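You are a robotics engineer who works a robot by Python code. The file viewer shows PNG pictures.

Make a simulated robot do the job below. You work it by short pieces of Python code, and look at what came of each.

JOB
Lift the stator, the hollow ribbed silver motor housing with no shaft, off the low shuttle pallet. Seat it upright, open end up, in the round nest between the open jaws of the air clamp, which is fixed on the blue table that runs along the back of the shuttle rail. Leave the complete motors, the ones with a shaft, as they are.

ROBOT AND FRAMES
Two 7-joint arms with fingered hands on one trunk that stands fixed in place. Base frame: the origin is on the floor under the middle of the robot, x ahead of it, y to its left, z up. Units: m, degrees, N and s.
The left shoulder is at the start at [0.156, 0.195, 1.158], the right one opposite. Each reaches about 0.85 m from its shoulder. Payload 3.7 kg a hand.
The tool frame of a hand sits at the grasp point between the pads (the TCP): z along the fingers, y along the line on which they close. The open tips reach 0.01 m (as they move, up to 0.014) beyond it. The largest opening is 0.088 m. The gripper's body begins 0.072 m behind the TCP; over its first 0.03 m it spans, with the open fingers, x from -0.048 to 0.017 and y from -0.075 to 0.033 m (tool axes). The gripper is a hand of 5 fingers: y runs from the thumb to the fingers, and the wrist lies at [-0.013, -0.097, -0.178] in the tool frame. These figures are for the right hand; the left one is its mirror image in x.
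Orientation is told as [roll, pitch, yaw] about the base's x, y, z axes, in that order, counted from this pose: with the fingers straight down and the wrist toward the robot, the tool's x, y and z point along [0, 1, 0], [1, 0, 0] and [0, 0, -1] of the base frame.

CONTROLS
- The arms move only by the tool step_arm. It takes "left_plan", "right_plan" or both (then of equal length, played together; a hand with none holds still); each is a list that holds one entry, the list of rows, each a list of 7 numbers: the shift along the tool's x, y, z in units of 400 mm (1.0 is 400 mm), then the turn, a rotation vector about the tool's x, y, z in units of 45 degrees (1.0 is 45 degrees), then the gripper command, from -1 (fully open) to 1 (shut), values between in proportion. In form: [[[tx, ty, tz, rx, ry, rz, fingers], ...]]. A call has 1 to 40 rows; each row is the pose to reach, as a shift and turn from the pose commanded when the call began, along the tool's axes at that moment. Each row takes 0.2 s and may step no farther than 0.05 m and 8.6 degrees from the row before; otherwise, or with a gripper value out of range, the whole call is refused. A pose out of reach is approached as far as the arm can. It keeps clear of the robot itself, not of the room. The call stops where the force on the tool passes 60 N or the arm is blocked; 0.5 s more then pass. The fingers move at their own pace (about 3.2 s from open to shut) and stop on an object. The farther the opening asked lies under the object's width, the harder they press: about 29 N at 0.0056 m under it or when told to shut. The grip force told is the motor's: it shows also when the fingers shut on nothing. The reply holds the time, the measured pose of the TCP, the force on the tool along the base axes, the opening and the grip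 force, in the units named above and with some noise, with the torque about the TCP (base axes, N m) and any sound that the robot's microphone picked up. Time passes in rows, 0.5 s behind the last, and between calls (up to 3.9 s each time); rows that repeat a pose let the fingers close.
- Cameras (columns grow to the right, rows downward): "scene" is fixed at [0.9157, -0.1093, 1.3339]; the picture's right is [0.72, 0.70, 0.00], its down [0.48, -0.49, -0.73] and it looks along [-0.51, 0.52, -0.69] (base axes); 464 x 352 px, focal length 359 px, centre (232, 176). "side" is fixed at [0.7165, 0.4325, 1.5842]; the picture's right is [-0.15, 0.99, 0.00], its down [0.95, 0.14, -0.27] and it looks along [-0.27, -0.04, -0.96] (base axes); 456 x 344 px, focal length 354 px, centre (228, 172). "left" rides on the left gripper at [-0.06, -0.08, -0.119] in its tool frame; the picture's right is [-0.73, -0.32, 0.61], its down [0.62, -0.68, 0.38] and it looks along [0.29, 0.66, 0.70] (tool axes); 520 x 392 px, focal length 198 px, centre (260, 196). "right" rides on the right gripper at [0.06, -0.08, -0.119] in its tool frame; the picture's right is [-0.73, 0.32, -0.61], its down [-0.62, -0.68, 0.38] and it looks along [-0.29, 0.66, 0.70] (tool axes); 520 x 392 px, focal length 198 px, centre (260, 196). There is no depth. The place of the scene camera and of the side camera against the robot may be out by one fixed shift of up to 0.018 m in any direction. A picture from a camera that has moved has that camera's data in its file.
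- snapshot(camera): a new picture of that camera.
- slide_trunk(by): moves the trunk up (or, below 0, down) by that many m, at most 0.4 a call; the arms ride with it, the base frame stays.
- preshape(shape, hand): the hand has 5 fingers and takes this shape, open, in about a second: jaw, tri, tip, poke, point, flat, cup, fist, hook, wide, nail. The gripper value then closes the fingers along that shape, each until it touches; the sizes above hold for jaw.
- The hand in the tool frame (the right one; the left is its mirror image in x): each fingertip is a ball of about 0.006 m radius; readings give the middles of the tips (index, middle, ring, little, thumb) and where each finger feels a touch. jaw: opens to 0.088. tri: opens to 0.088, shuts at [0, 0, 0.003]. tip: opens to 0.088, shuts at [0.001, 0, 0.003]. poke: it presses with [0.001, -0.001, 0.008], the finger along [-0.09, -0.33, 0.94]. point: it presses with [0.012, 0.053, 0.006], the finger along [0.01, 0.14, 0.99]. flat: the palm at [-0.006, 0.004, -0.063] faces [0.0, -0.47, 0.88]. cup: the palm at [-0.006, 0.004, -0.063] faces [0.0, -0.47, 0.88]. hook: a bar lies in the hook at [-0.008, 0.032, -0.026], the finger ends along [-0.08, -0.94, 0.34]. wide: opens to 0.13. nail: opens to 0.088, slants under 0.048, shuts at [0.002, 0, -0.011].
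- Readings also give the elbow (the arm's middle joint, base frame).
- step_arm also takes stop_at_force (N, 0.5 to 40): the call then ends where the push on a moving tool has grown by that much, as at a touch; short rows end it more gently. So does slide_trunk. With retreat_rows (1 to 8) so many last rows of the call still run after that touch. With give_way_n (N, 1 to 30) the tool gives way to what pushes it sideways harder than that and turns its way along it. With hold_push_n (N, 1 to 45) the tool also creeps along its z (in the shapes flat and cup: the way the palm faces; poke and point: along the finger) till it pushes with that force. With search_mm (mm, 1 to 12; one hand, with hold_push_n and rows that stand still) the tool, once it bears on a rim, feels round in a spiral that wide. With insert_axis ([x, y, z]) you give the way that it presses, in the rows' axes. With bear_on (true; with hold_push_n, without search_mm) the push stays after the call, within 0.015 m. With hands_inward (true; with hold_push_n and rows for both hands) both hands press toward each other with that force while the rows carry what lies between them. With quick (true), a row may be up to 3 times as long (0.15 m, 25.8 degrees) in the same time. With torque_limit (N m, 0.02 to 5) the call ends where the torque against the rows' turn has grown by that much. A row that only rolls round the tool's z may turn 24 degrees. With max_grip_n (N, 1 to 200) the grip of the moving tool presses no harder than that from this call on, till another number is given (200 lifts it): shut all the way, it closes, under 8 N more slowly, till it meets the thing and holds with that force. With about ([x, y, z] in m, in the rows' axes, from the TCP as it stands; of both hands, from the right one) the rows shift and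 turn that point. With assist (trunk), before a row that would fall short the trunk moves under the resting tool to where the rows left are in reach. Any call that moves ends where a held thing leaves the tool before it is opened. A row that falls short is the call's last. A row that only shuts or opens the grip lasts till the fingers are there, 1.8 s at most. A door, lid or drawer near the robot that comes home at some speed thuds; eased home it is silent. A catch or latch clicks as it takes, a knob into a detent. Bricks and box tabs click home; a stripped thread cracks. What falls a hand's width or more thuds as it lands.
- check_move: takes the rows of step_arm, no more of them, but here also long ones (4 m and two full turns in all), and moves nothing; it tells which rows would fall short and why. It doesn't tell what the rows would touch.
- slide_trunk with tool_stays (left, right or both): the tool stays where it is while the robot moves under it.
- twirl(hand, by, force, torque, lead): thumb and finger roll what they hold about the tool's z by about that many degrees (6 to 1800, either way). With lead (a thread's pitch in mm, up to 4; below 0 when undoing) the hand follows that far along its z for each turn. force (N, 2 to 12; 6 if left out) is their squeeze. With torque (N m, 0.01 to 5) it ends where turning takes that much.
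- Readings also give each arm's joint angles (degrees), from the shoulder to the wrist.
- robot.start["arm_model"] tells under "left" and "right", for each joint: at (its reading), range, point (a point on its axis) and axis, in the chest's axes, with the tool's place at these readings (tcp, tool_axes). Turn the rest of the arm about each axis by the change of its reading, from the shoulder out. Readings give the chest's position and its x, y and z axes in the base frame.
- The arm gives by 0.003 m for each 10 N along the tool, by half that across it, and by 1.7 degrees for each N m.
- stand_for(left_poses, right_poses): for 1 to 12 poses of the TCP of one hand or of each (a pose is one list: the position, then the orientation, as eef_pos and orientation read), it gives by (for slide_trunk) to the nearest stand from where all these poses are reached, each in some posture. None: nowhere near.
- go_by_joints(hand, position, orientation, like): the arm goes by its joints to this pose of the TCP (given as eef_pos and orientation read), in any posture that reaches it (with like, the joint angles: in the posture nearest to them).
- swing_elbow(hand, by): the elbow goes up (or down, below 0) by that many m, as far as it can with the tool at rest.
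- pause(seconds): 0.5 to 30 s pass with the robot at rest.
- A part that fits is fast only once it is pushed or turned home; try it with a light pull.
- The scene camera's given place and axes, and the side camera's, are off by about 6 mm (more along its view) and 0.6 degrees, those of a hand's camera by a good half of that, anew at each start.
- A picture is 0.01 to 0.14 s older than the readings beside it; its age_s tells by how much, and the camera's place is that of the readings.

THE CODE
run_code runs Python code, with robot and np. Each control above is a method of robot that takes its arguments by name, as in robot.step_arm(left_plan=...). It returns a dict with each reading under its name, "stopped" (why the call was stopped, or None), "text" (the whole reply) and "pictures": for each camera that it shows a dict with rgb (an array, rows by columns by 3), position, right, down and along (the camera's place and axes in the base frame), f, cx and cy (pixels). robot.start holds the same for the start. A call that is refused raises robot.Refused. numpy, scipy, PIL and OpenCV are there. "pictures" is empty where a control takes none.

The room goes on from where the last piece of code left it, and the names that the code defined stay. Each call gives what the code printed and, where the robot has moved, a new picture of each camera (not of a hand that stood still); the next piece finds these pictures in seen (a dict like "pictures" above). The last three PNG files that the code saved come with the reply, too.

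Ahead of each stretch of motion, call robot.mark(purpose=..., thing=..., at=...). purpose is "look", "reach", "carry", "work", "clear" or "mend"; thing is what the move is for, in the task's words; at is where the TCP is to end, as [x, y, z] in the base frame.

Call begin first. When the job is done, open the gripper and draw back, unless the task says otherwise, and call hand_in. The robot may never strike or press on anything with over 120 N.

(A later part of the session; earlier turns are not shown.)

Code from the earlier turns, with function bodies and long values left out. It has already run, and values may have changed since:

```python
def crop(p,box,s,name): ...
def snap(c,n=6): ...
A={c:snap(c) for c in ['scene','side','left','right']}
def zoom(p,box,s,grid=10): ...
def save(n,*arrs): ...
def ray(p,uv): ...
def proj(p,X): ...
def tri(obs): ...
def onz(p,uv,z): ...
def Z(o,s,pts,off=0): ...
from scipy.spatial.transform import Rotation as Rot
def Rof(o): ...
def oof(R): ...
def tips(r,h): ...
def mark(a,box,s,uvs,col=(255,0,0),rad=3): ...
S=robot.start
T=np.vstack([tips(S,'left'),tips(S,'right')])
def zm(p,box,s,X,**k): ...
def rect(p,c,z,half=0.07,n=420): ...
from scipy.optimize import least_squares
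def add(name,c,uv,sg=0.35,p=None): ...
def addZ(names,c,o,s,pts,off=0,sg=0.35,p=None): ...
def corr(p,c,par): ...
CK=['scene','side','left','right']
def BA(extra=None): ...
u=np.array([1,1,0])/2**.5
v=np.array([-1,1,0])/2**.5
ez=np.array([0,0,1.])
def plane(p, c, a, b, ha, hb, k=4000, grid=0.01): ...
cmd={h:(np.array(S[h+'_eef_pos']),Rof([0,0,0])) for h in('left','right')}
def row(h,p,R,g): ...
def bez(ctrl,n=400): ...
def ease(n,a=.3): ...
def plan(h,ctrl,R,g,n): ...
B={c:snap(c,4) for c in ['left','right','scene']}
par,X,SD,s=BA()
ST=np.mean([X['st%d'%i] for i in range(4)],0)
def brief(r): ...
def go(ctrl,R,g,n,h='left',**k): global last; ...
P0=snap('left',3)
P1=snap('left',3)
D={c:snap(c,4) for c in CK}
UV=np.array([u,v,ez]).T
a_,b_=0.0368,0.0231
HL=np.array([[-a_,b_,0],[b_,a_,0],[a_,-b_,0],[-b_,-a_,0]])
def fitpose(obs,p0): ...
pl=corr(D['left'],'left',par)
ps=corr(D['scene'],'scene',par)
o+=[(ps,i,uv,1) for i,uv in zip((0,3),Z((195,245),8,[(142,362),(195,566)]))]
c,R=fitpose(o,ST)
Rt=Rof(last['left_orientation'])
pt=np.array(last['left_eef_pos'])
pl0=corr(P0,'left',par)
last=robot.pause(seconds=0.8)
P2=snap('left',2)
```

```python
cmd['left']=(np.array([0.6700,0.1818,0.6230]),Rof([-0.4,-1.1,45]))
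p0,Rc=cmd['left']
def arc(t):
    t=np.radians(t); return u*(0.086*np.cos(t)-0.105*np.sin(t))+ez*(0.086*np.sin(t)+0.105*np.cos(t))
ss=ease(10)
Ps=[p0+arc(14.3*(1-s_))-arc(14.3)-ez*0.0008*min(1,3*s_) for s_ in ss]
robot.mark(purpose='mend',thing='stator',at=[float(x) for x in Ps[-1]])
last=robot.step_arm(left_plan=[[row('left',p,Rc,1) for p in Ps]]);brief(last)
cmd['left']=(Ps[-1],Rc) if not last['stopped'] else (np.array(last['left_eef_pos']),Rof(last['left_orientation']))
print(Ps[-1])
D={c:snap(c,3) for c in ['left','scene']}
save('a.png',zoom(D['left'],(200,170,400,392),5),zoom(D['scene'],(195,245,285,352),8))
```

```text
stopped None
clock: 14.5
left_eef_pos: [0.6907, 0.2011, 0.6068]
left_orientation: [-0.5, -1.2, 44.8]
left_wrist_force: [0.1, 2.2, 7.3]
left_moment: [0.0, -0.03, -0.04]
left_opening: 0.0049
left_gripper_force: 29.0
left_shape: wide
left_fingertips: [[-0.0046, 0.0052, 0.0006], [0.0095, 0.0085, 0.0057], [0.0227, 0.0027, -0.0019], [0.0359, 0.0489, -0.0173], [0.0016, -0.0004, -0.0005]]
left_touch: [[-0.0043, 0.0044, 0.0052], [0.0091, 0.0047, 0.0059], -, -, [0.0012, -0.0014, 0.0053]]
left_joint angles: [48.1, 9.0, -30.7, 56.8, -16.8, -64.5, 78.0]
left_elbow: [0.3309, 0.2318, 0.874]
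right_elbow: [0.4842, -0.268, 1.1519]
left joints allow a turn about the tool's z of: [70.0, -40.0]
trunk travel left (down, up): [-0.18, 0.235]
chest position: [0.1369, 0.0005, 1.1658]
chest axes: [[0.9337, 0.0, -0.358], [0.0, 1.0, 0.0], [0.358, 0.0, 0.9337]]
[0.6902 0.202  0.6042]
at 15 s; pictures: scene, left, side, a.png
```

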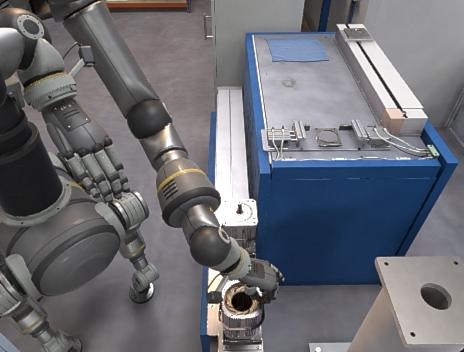

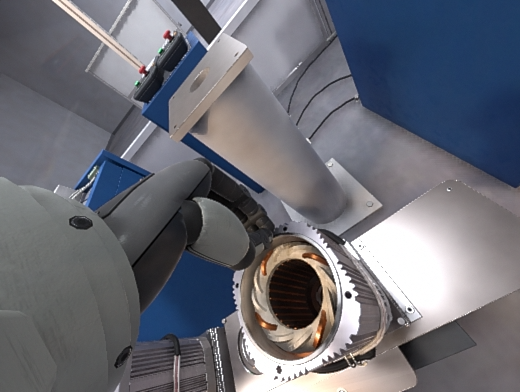

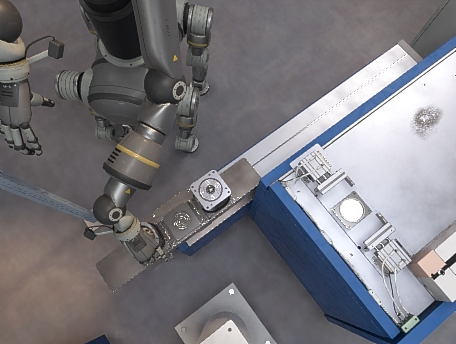

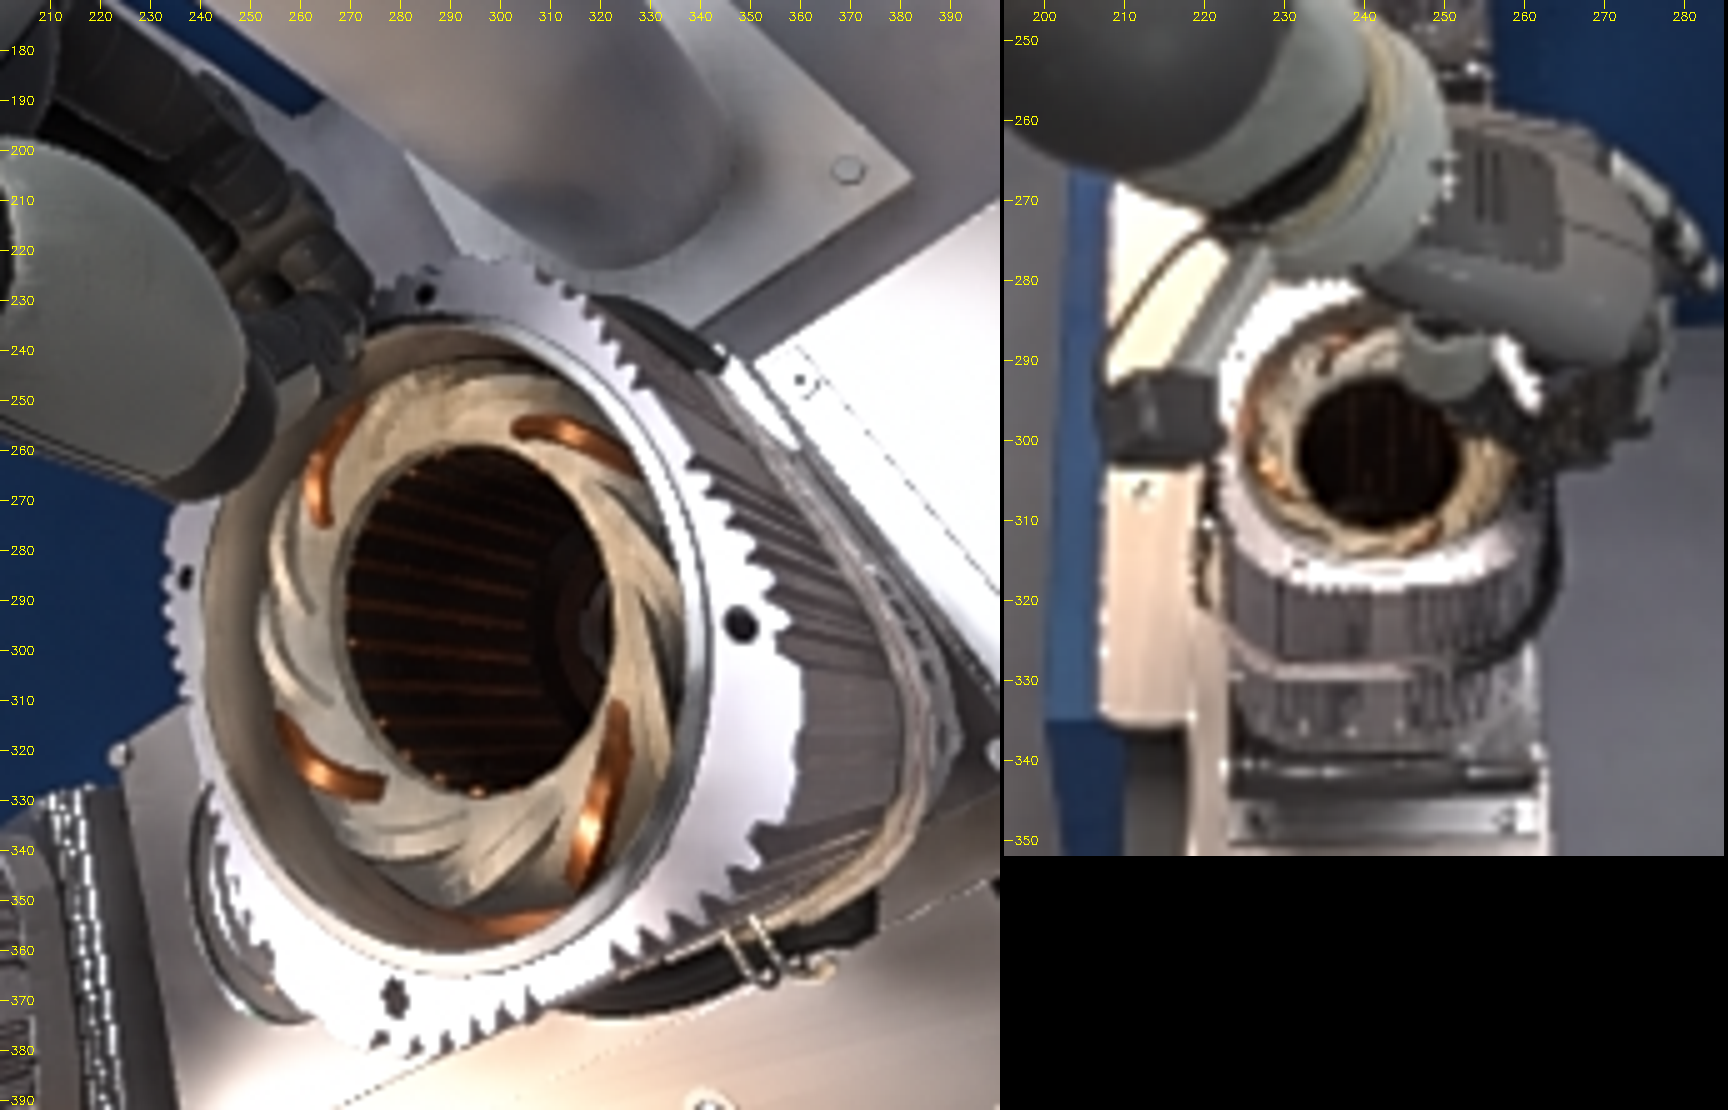

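```python
pl=corr(D['left'],'left',par)
c,R=fitpose([(pl,i,uv,1) for i,uv in enumerate(Z((200,170),5,[(395,998),(185,578),(426,294),(741,624)]))],ST)
print(UV.T@(c-ST))
save('a.png',zoom(P0,(180,140,340,340),5),zoom(A['left'],(170,140,330,340),5))
# hand's side profile from the start picture (jaw, open 0.088)
C={k:corr(A[k],k,par) for k in CK}
ex=np.array([1.,0,0]);ey=np.array([0,1.,0])
tc=np.array(S['left_eef_pos'])
save('b.png',plane(C['scene'],tc+ez*.04,ex,ez,.09,.07,4000),plane(C['left'],tc+ez*.04,ex,ez,.09,.07,4000))
```

```text
top [0.6587 0.1809 0.5976] rotvec uvz [ 0.3699 -0.0175  1.7607] res [-0.   0.   0.  -0.  -0.1  0.1  0.1 -0. ]
[-0.001   0.0003 -0.0002]
at 15 s; pictures: a.png, b.png
```

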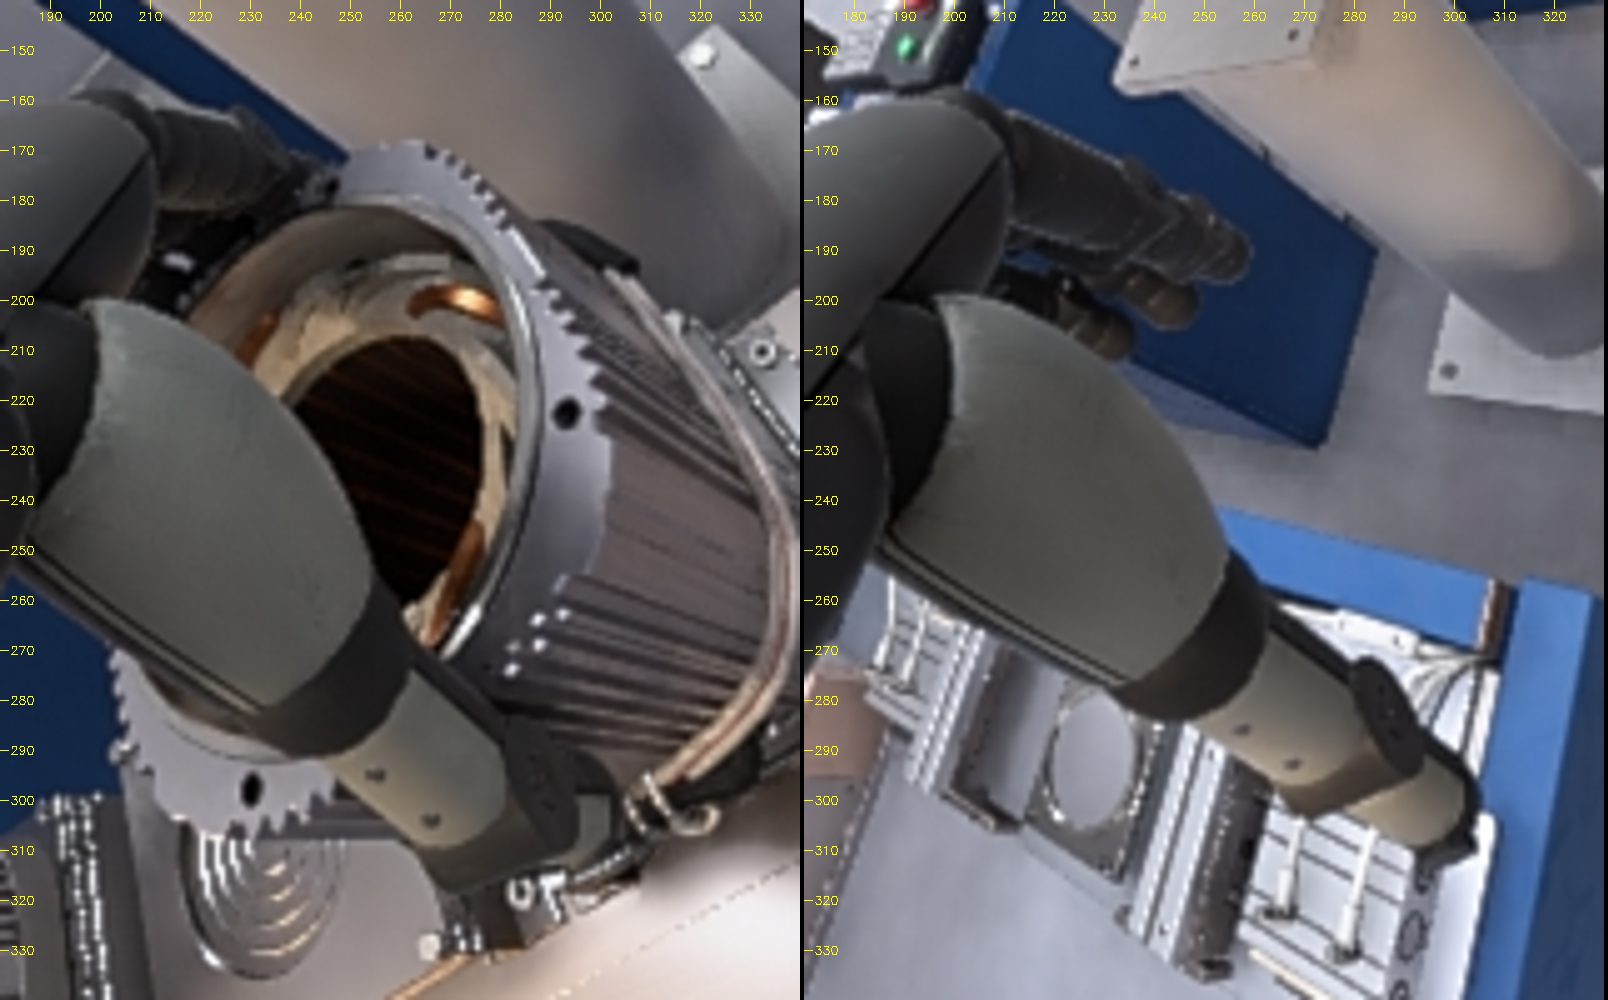

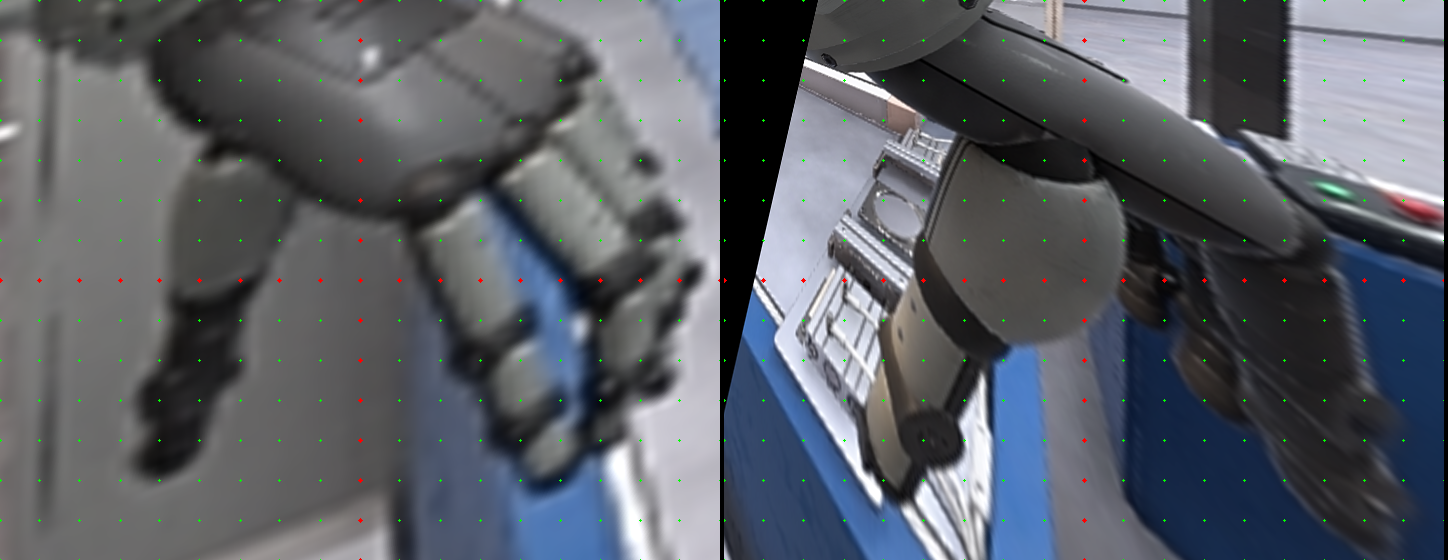

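```python
ST2=c.copy(); yaw=46.8
RG2=Rof([0,0,yaw])
G=ST2-RG2[:,0]*.004; G[2]=0.5905
robot.mark(purpose='mend',thing='stator',at=[float(x) for x in G])
p0=cmd['left'][0]
r=go([p0+ez*.022,G+ez*.036,G+ez*.028],RG2,-0.65,13)
D={c_:snap(c_,3) for c_ in ['left']}
save('a.png',zoom(D['left'],(200,150,400,372),5))
print(cmd['left'][0])
```

```text
stopped None
clock: 19.1
left_eef_pos: [0.6585, 0.1768, 0.6144]
left_orientation: [0.2, 0.2, 46.8]
left_wrist_force: [-0.9, -0.4, -0.3]
left_moment: [-0.02, -0.01, 0.01]
left_opening: 0.1072
left_gripper_force: 0.0
left_shape: wide
left_fingertips: [[-0.0062, 0.0585, -0.0038], [0.0092, 0.0596, -0.0016], [0.023, 0.0598, -0.0051], [0.0369, 0.0578, -0.0228], [-0.0001, -0.0607, -0.0038]]
left_joint angles: [43.2, 8.3, -30.5, 66.3, -18.3, -72.6, 78.7]
left_elbow: [0.3066, 0.227, 0.8624]
right_elbow: [0.4832, -0.2694, 1.1531]
left joints allow a turn about the tool's z of: [140.0, -50.0]
trunk travel left (down, up): [-0.18, 0.236]
chest position: [0.1384, 0.0, 1.1644]
chest axes: [[0.9335, 0.0, -0.3586], [0.0, 1.0, 0.0], [0.3586, 0.0, 0.9335]]
[0.6616 0.1781 0.6185]
at 19 s; pictures: scene, left, side, a.png
```

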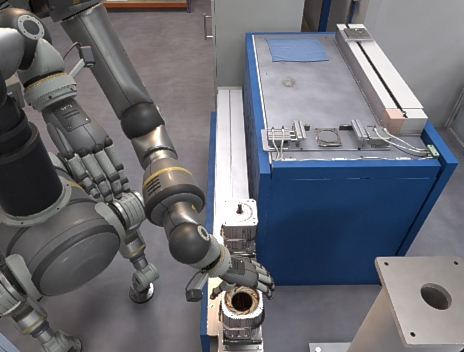

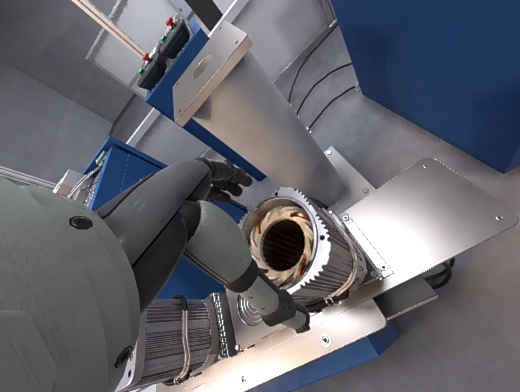

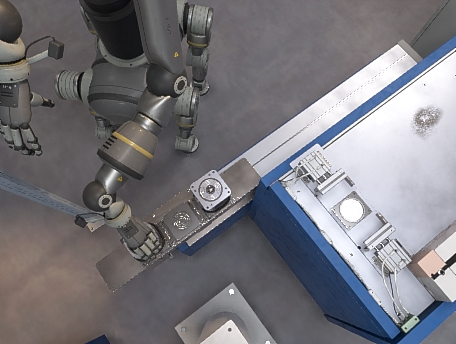

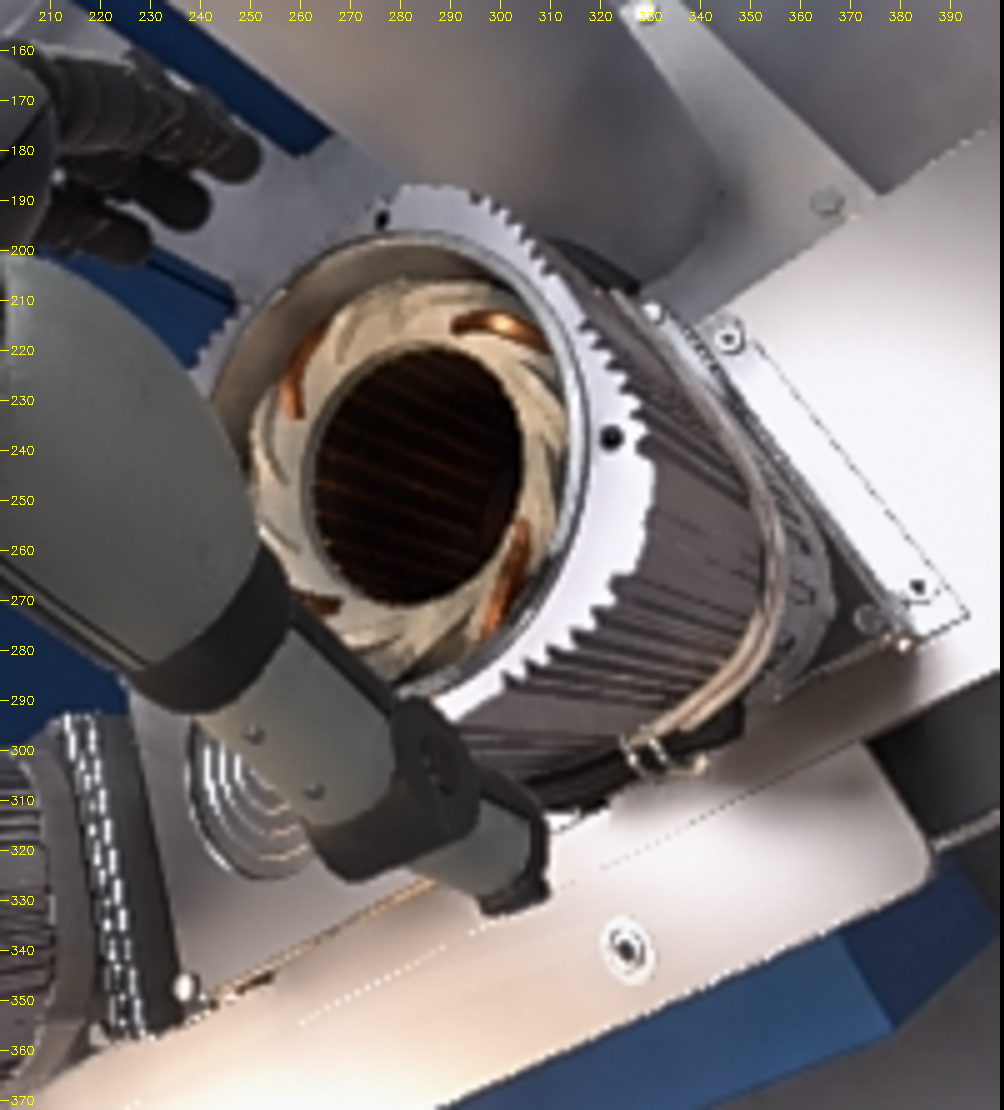

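```python
pl=corr(D['left'],'left',par)
print([proj(pl,c+R@HL[i]) for i in(2,3)],Z((200,150),5,[(382,218),(611,437)]))
cmd['left']=(np.array([0.6590,0.1778,0.6158]),RG2)
robot.mark(purpose='reach',thing='stator',at=[float(x) for x in G])
r=go([G],RG2,-0.6,5)
e=G-np.array(r['left_eef_pos']);print('err',e)
if not r['stopped'] and np.linalg.norm(e)<0.003:
    last=robot.step_arm(left_plan=[[[0,0,0,0,0,0,1]]]);brief(last)
P0=snap('left',3);save('a.png',zoom(P0,(190,150,390,350),5))
```

```text
[array([277.0299, 194.2368]), array([323.3039, 237.8932])] [array([276.4, 193.6]), array([322.2, 237.4])]
stopped None
clock: 20.6
left_eef_pos: [0.6617, 0.1767, 0.5889]
left_orientation: [0.2, 0.2, 46.8]
left_wrist_force: [0.4, 0.4, 0.4]
left_moment: [0.0, -0.01, 0.01]
left_opening: 0.1032
left_gripper_force: 0.1
left_shape: wide
left_fingertips: [[-0.0051, 0.0581, -0.002], [0.0087, 0.0578, -0.0011], [0.0229, 0.0575, -0.005], [0.037, 0.0564, -0.0221], [-0.0003, -0.0578, -0.0025]]
left_joint angles: [44.5, 6.7, -30.8, 58.9, -19.7, -67.6, 81.1]
left_elbow: [0.3125, 0.2174, 0.8659]
right_elbow: [0.4832, -0.2694, 1.1531]
left joints allow a turn about the tool's z of: [80.0, -40.0]
trunk travel left (down, up): [-0.18, 0.236]
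chest position: [0.1384, 0.0, 1.1645]
chest axes: [[0.9335, 0.0, -0.3586], [0.0, 1.0, 0.0], [0.3586, 0.0, 0.9335]]
err [-0.0001  0.0014  0.0016]
stopped None
clock: 22.3
left_eef_pos: [0.6606, 0.1743, 0.5911]
left_orientation: [0.0, 0.1, 46.5]
left_wrist_force: [-3.3, -1.2, 4.3]
left_mean force: [-0.29, -0.17, 1.2]
left_moment: [-0.05, -0.08, -0.08]
left_opening: 0.0834
left_gripper_force: 29.4
left_shape: wide
left_fingertips: [[-0.0036, 0.0512, 0.0013], [0.01, 0.0491, 0.0029], [0.0246, 0.0483, 0.0003], [0.0367, 0.0452, -0.0141], [-0.0016, -0.0469, 0.0022]]
left_touch: [[-0.0047, 0.0455, -0.0108], [0.0108, 0.0455, 0.0028], [0.0248, 0.045, -0.0027], -, [-0.0031, -0.042, -0.0112]]
left_joint angles: [44.3, 6.8, -30.9, 59.5, -19.6, -67.7, 81.0]
left_elbow: [0.3092, 0.2182, 0.8645]
right_elbow: [0.4832, -0.2694, 1.1531]
left joints allow a turn about the tool's z of: [80.0, -40.0]
trunk travel left (down, up): [-0.18, 0.236]
chest position: [0.1361, -0.0001, 1.1663]
chest axes: [[0.9338, 0.0001, -0.3579], [0.0, 1.0, 0.0002], [0.3579, -0.0002, 0.9338]]
at 22 s; pictures: scene, left, side, a.png
```

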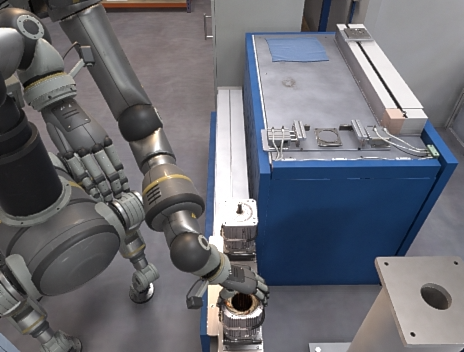

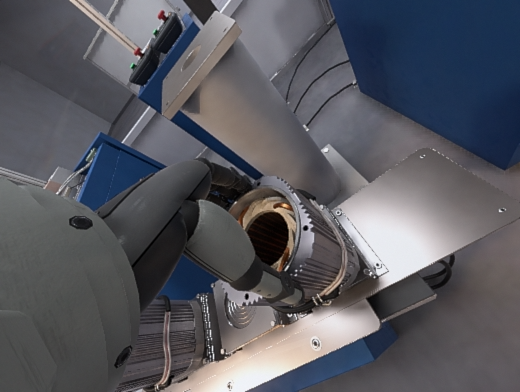

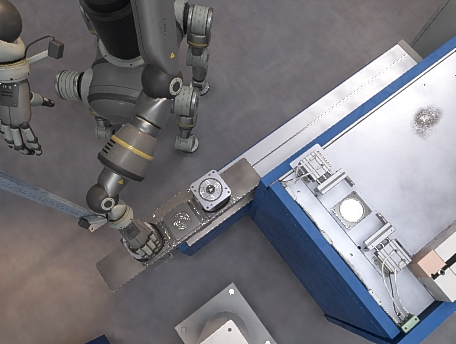

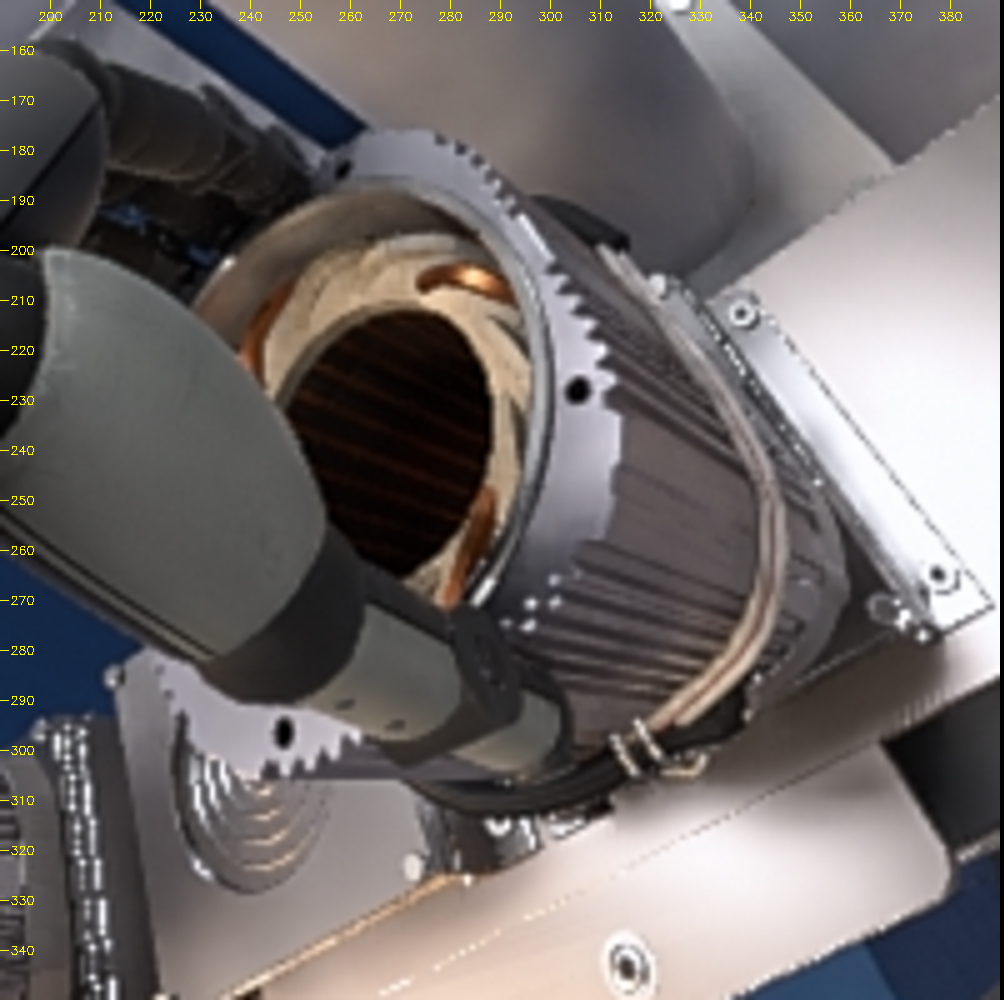

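```python
robot.mark(purpose='carry',thing='stator',at=[float(x) for x in G+ez*.008])
r=go([G+ez*.008],RG2,1,5)
P1=snap('left',3)
def blob(p,uv,rad=4):
    g=p['rgb'].astype(float).mean(2);uv=np.array(uv,float)
    for _ in range(4):
        yy,xx=np.mgrid[int(uv[1])-rad-1:int(uv[1])+rad+2,int(uv[0])-rad-1:int(uv[0])+rad+2]
        m_=np.hypot(xx+.5-uv[0],yy+.5-uv[1])<=rad;a=g[yy,xx]
        th=(a[m_].min()+np.percentile(a[m_],80))/2;w=np.clip(th-a,0,None)*m_
        uv=np.array([(w*(xx+.5)).sum(),(w*(yy+.5)).sum()])/w.sum()
    return uv
h0=[blob(P0,uv,k) for uv,k in zip(Z((190,150),5,[(284,733),(344,169),(577,390)]),(4,2,4))]
h1=[blob(P1,uv,k) for uv,k in zip(h0,(4,2,4))]
print(h0,h1)
save('a.png',zoom(P0,(190,150,390,350),4),zoom(P1,(190,150,390,350),4))
```

```text
stopped None
clock: 23.7
left_eef_pos: [0.661, 0.1764, 0.5936]
left_orientation: [0.1, 0.8, 46.5]
left_wrist_force: [-0.7, -1.6, -10.0]
left_moment: [-0.25, 0.11, 0.02]
left_opening: 0.0842
left_gripper_force: 29.0
left_shape: wide
left_fingertips: [[-0.0051, 0.0501, 0.0015], [0.0085, 0.0492, 0.003], [0.0235, 0.0491, 0.0001], [0.0367, 0.0452, -0.0141], [-0.0016, -0.0469, 0.0022]]
left_touch: [[-0.0064, 0.0458, -0.0083], [0.0094, 0.0457, 0.0031], [0.0226, 0.0457, -0.0011], -, [-0.0006, -0.0422, -0.0079]]
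left_joint angles: [44.2, 7.2, -30.4, 60.6, -18.7, -68.5, 80.0]
left_elbow: [0.3119, 0.2197, 0.8629]
right_elbow: [0.4832, -0.2694, 1.1531]
left joints allow a turn about the tool's z of: [80.0, -50.0]
trunk travel left (down, up): [-0.18, 0.236]
chest position: [0.1384, 0.0001, 1.1654]
chest axes: [[0.933, -0.0001, -0.36], [0.0, 1.0, -0.0002], [0.36, 0.0002, 0.933]]
[array([246.8196, 296.6422]), array([258.5407, 184.1212]), array([305.5949, 228.2534])] [array([250.0125, 295.9464]), array([260.0782, 184.5   ]), array([307.6567, 228.2139])]
at 24 s; pictures: scene, side, a.png
```

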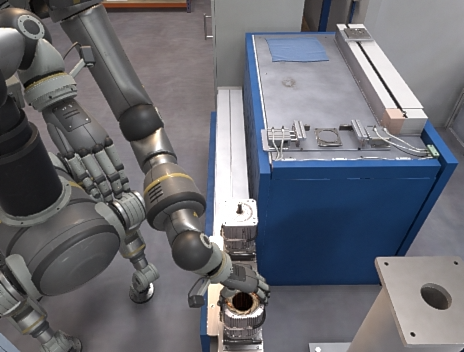

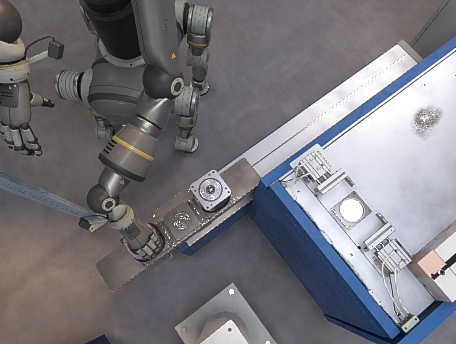

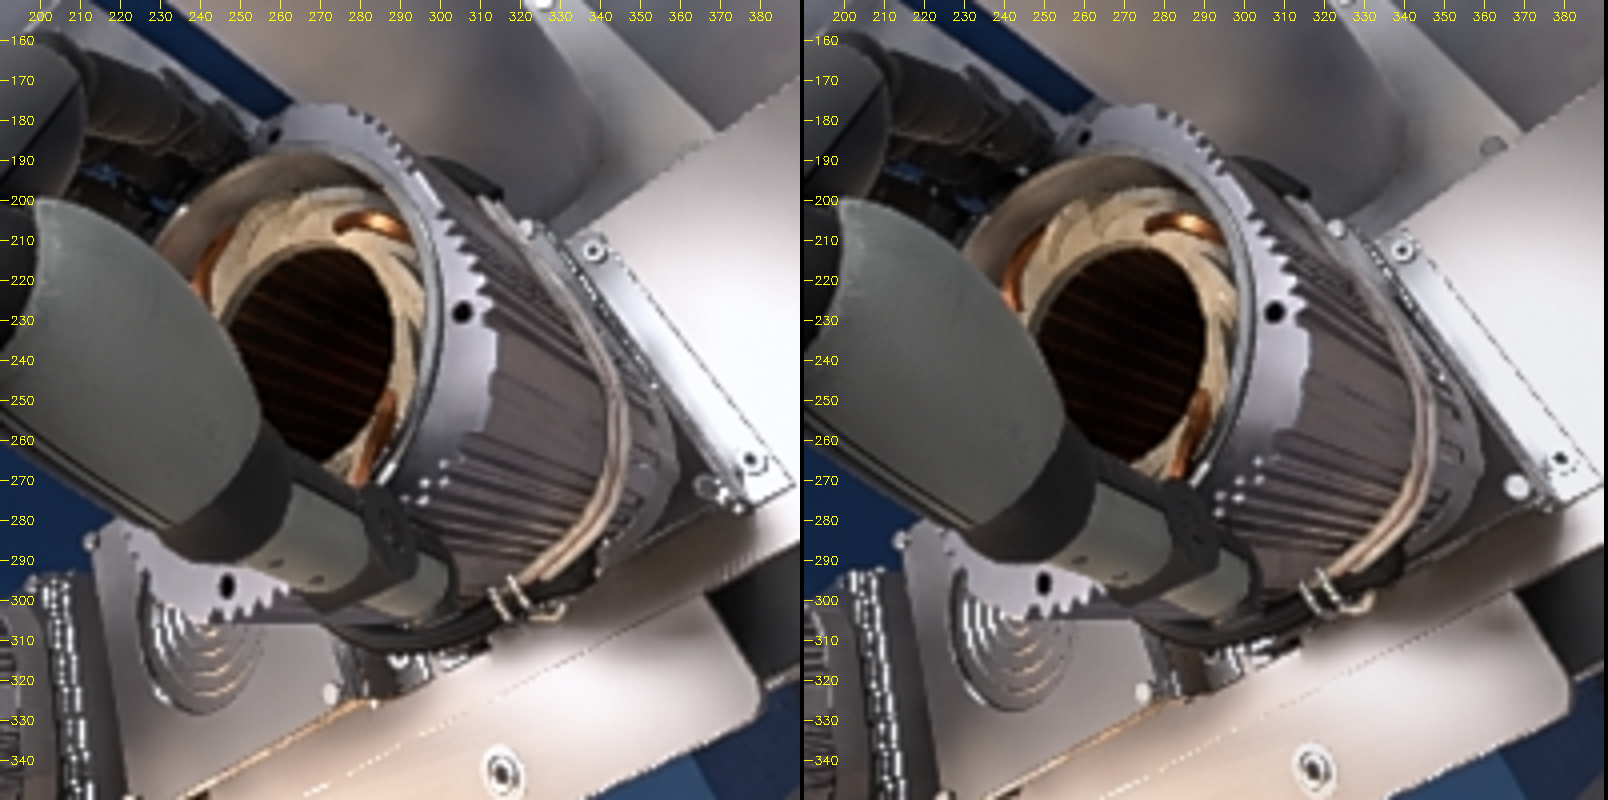

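```python
def step(d,n=2,still=3,g=1,R=None,**k):
    global last
    p0,Rc=cmd['left'];R=Rc if R is None else R
    rows,Ps=plan('left',[p0+d],R,g,n);rows+= [rows[-1]]*still
    last=robot.step_arm(left_plan=[rows],**k)
    cmd['left']=(Ps[-1],R) if not last['stopped'] else (np.array(last['left_eef_pos']),Rof(last['left_orientation']))
    brief(last);print('F uvz',UV.T@np.array(last.get('left_mean force',last['left_wrist_force'])),'M uvz',UV.T@np.array(last['left_moment']));return last
robot.mark(purpose='carry',thing='stator',at=[float(x) for x in G+ez*.011])
r=step(ez*.003,2,2)
P2=snap('left',3)
h2=[blob(P2,uv,k) for uv,k in zip(h1,(4,2,4))];print(h2)
for p,h in((P0,h0),(P1,h1),(P2,h2)):
    pl=corr(p,'left',par);fitpose([(pl,i,uv,1) for i,uv in zip((0,2,3),h)],ST);print(p['position'])
save('a.png',zoom(P1,(190,150,390,350),4),zoom(P2,(190,150,390,350),4))
```

```text
stopped None
clock: 24.7
left_eef_pos: [0.6619, 0.1763, 0.5999]
left_orientation: [0.1, 1.0, 46.5]
left_wrist_force: [-0.4, -0.1, -5.9]
left_mean force: [-1.06, -0.72, -7.25]
left_moment: [-0.29, 0.22, 0.0]
left_opening: 0.0832
left_gripper_force: 28.8
left_shape: wide
left_fingertips: [[-0.005, 0.048, 0.002], [0.0093, 0.0479, 0.0036], [0.0225, 0.0485, 0.0002], [0.0367, 0.0452, -0.0141], [0.0019, -0.0466, 0.0013]]
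left_touch: [[-0.0052, 0.0448, -0.0028], [0.0095, 0.0447, 0.0038], [0.0233, 0.0444, 0.0003], -, [0.0021, -0.0426, -0.0013]]
left_joint angles: [44.2, 7.3, -30.1, 61.6, -18.3, -69.3, 79.3]
left_elbow: [0.3137, 0.2223, 0.866]
right_elbow: [0.4832, -0.2694, 1.1531]
left joints allow a turn about the tool's z of: [80.0, -50.0]
trunk travel left (down, up): [-0.18, 0.236]
chest position: [0.1379, -0.0001, 1.1657]
chest axes: [[0.9334, 0.0, -0.3589], [0.0, 1.0, -0.0001], [0.3589, 0.0001, 0.9334]]
F uvz [-1.2587  0.2404 -7.25  ] M uvz [-0.0495  0.3606  0.    ]
[array([254.2906, 298.5412]), array([260.1712, 188.205 ]), array([305.61  , 230.5694])]
top [0.6579 0.18   0.5979] rotvec uvz [ 0.2778 -0.1314  2.8892] res [ 0. -0.  0. -0. -0.  0.]
[0.6481 0.0756 0.7103]
top [0.661  0.1831 0.5985] rotvec uvz [ 0.1424 -0.0932  3.2209] res [0. 0. 0. 0. 0. 0.]
[0.6518 0.0796 0.7141]
top [0.6593 0.1824 0.5982] rotvec uvz [-5.5503  0.9698  3.76  ] res [-0.  0.  0.  0.  0.  0.]
[0.6521 0.078  0.7186]
at 25 s; pictures: scene, left, side, a.png
```

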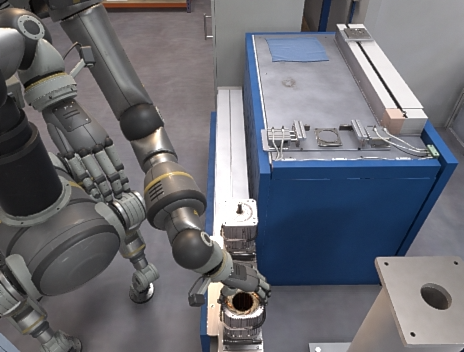

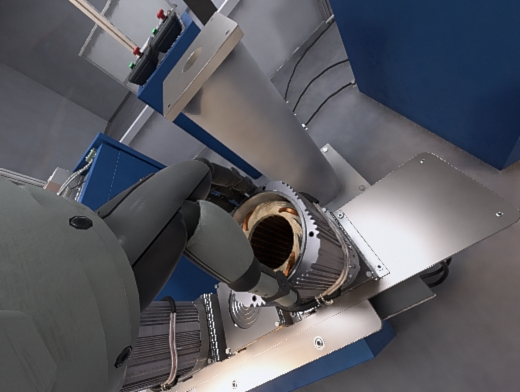

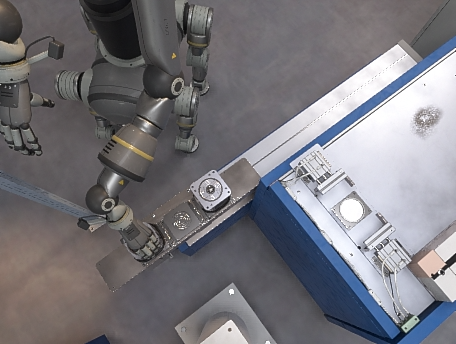

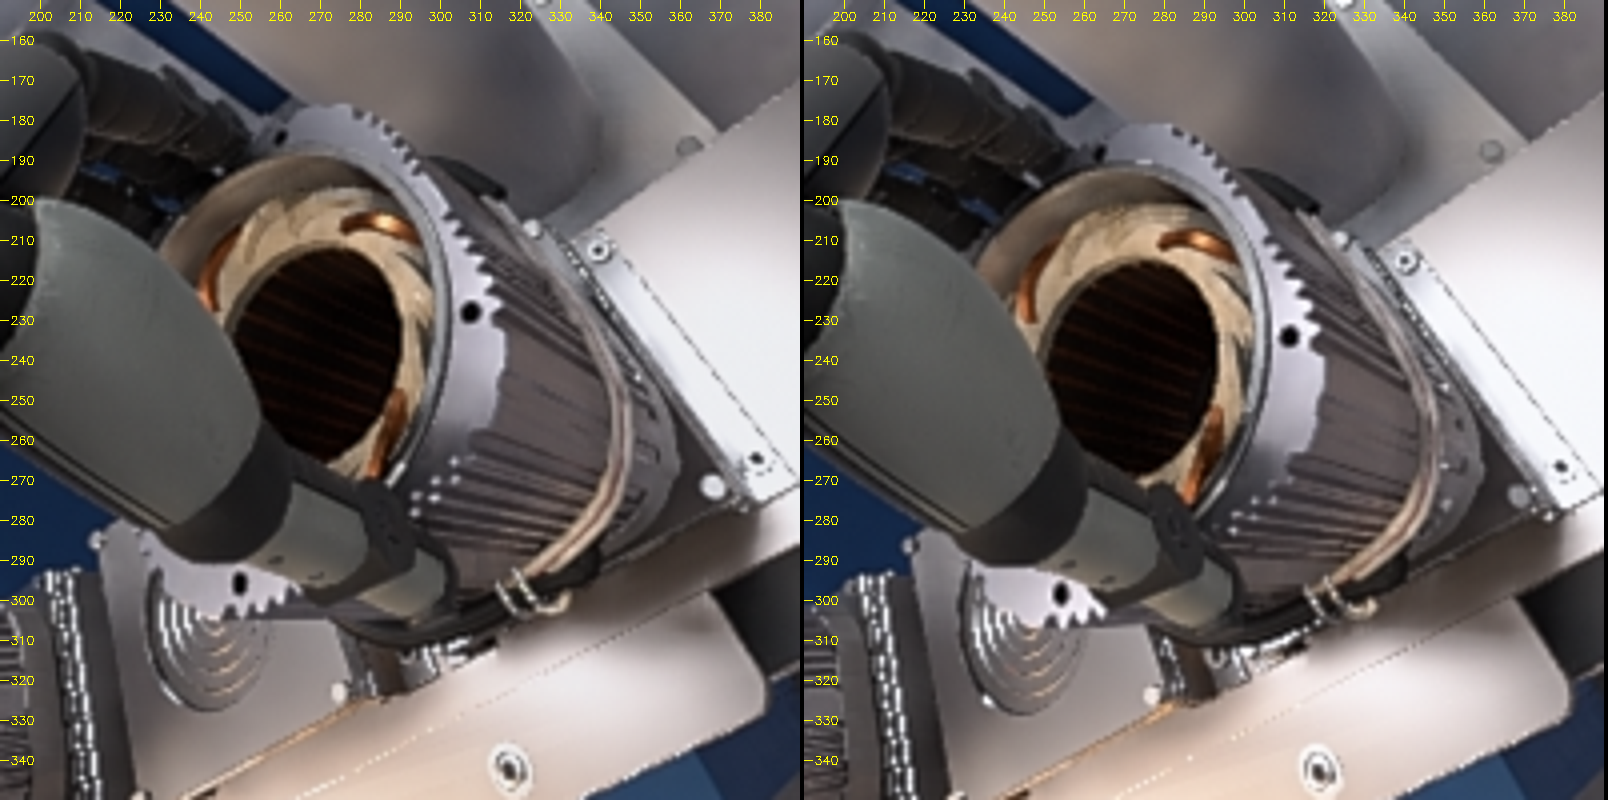

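```python
E={c_:snap(c_,4) for c_ in ['scene','side']}
def camtool(pos,ori):
    # left camera picture dict for a tool pose
    R_s=Rof(S['left_orientation']);p_s=np.array(S['left_eef_pos']);Rn=Rof(ori);q=dict(A['left'])
    q['position']=np.array(pos)+Rn@R_s.T@(A['left']['position']-p_s)
    for k in('right','down','along'): q[k]=Rn@R_s.T@A['left'][k]
    return corr(q,'left',par)
pos=np.array([0.6675,0.1824,0.6217]);ori=[-0.3,-1.1,45]
for nm,a,b in(('mcp',(235.6,288.1),(246,258)),('ip',(243.1,294.4),(265,239))):
    Xp,e=tri([(C['scene'],np.array(a)),(camtool(pos,ori),np.array(b))]);print(nm,Rof(ori).T@(Xp-pos),e)
print(proj(C['scene'],pos+Rof(ori)@np.array([-0.0022,-0.0014,-0.0013])))
Tn=tips(last,'left')
save('a.png',zm(corr(E['scene'],'scene',par),(195,245,285,335),9,Tn),zm(corr(E['side'],'side',par),(105,200,185,280),9,Tn))
# right hand's thumb (mirror image), jaw open
save('b.png',zm(C['right'],(200,130,360,320),5,T[5:]),zm(C['side'],(15,80,75,125),12,T[5:]))
# bore geometry from the close view
pl=corr(B['left'],'left',par)
th=np.linspace(0,2*np.pi,60);circ=lambda c,r,dz:c+r*(np.cos(th)[:,None]*u+np.sin(th)[:,None]*v)+ez*dz
box=(240,190,370,320);a=zoom(pl,box,7)
mark(a,box,7,proj(pl,circ(ST,.0225,-.010)),(255,0,0),1);mark(a,box,7,proj(pl,circ(ST,.0375,0)),(0,255,0),1);mark(a,box,7,proj(pl,circ(ST,.0365,-.013)),(0,255,255),1)
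save('c.png',a)
```

```text
mcp [ 0.0031 -0.0219 -0.0277] [array([-0.2, -1. ]), array([ 3. , -1.8])]
ip [-0.0016 -0.0062 -0.0068] [array([ 0. , -0.3]), array([ 0.7, -0.3])]
[245.3883 295.6473]
at 25 s; pictures: a.png, b.png, c.png
```

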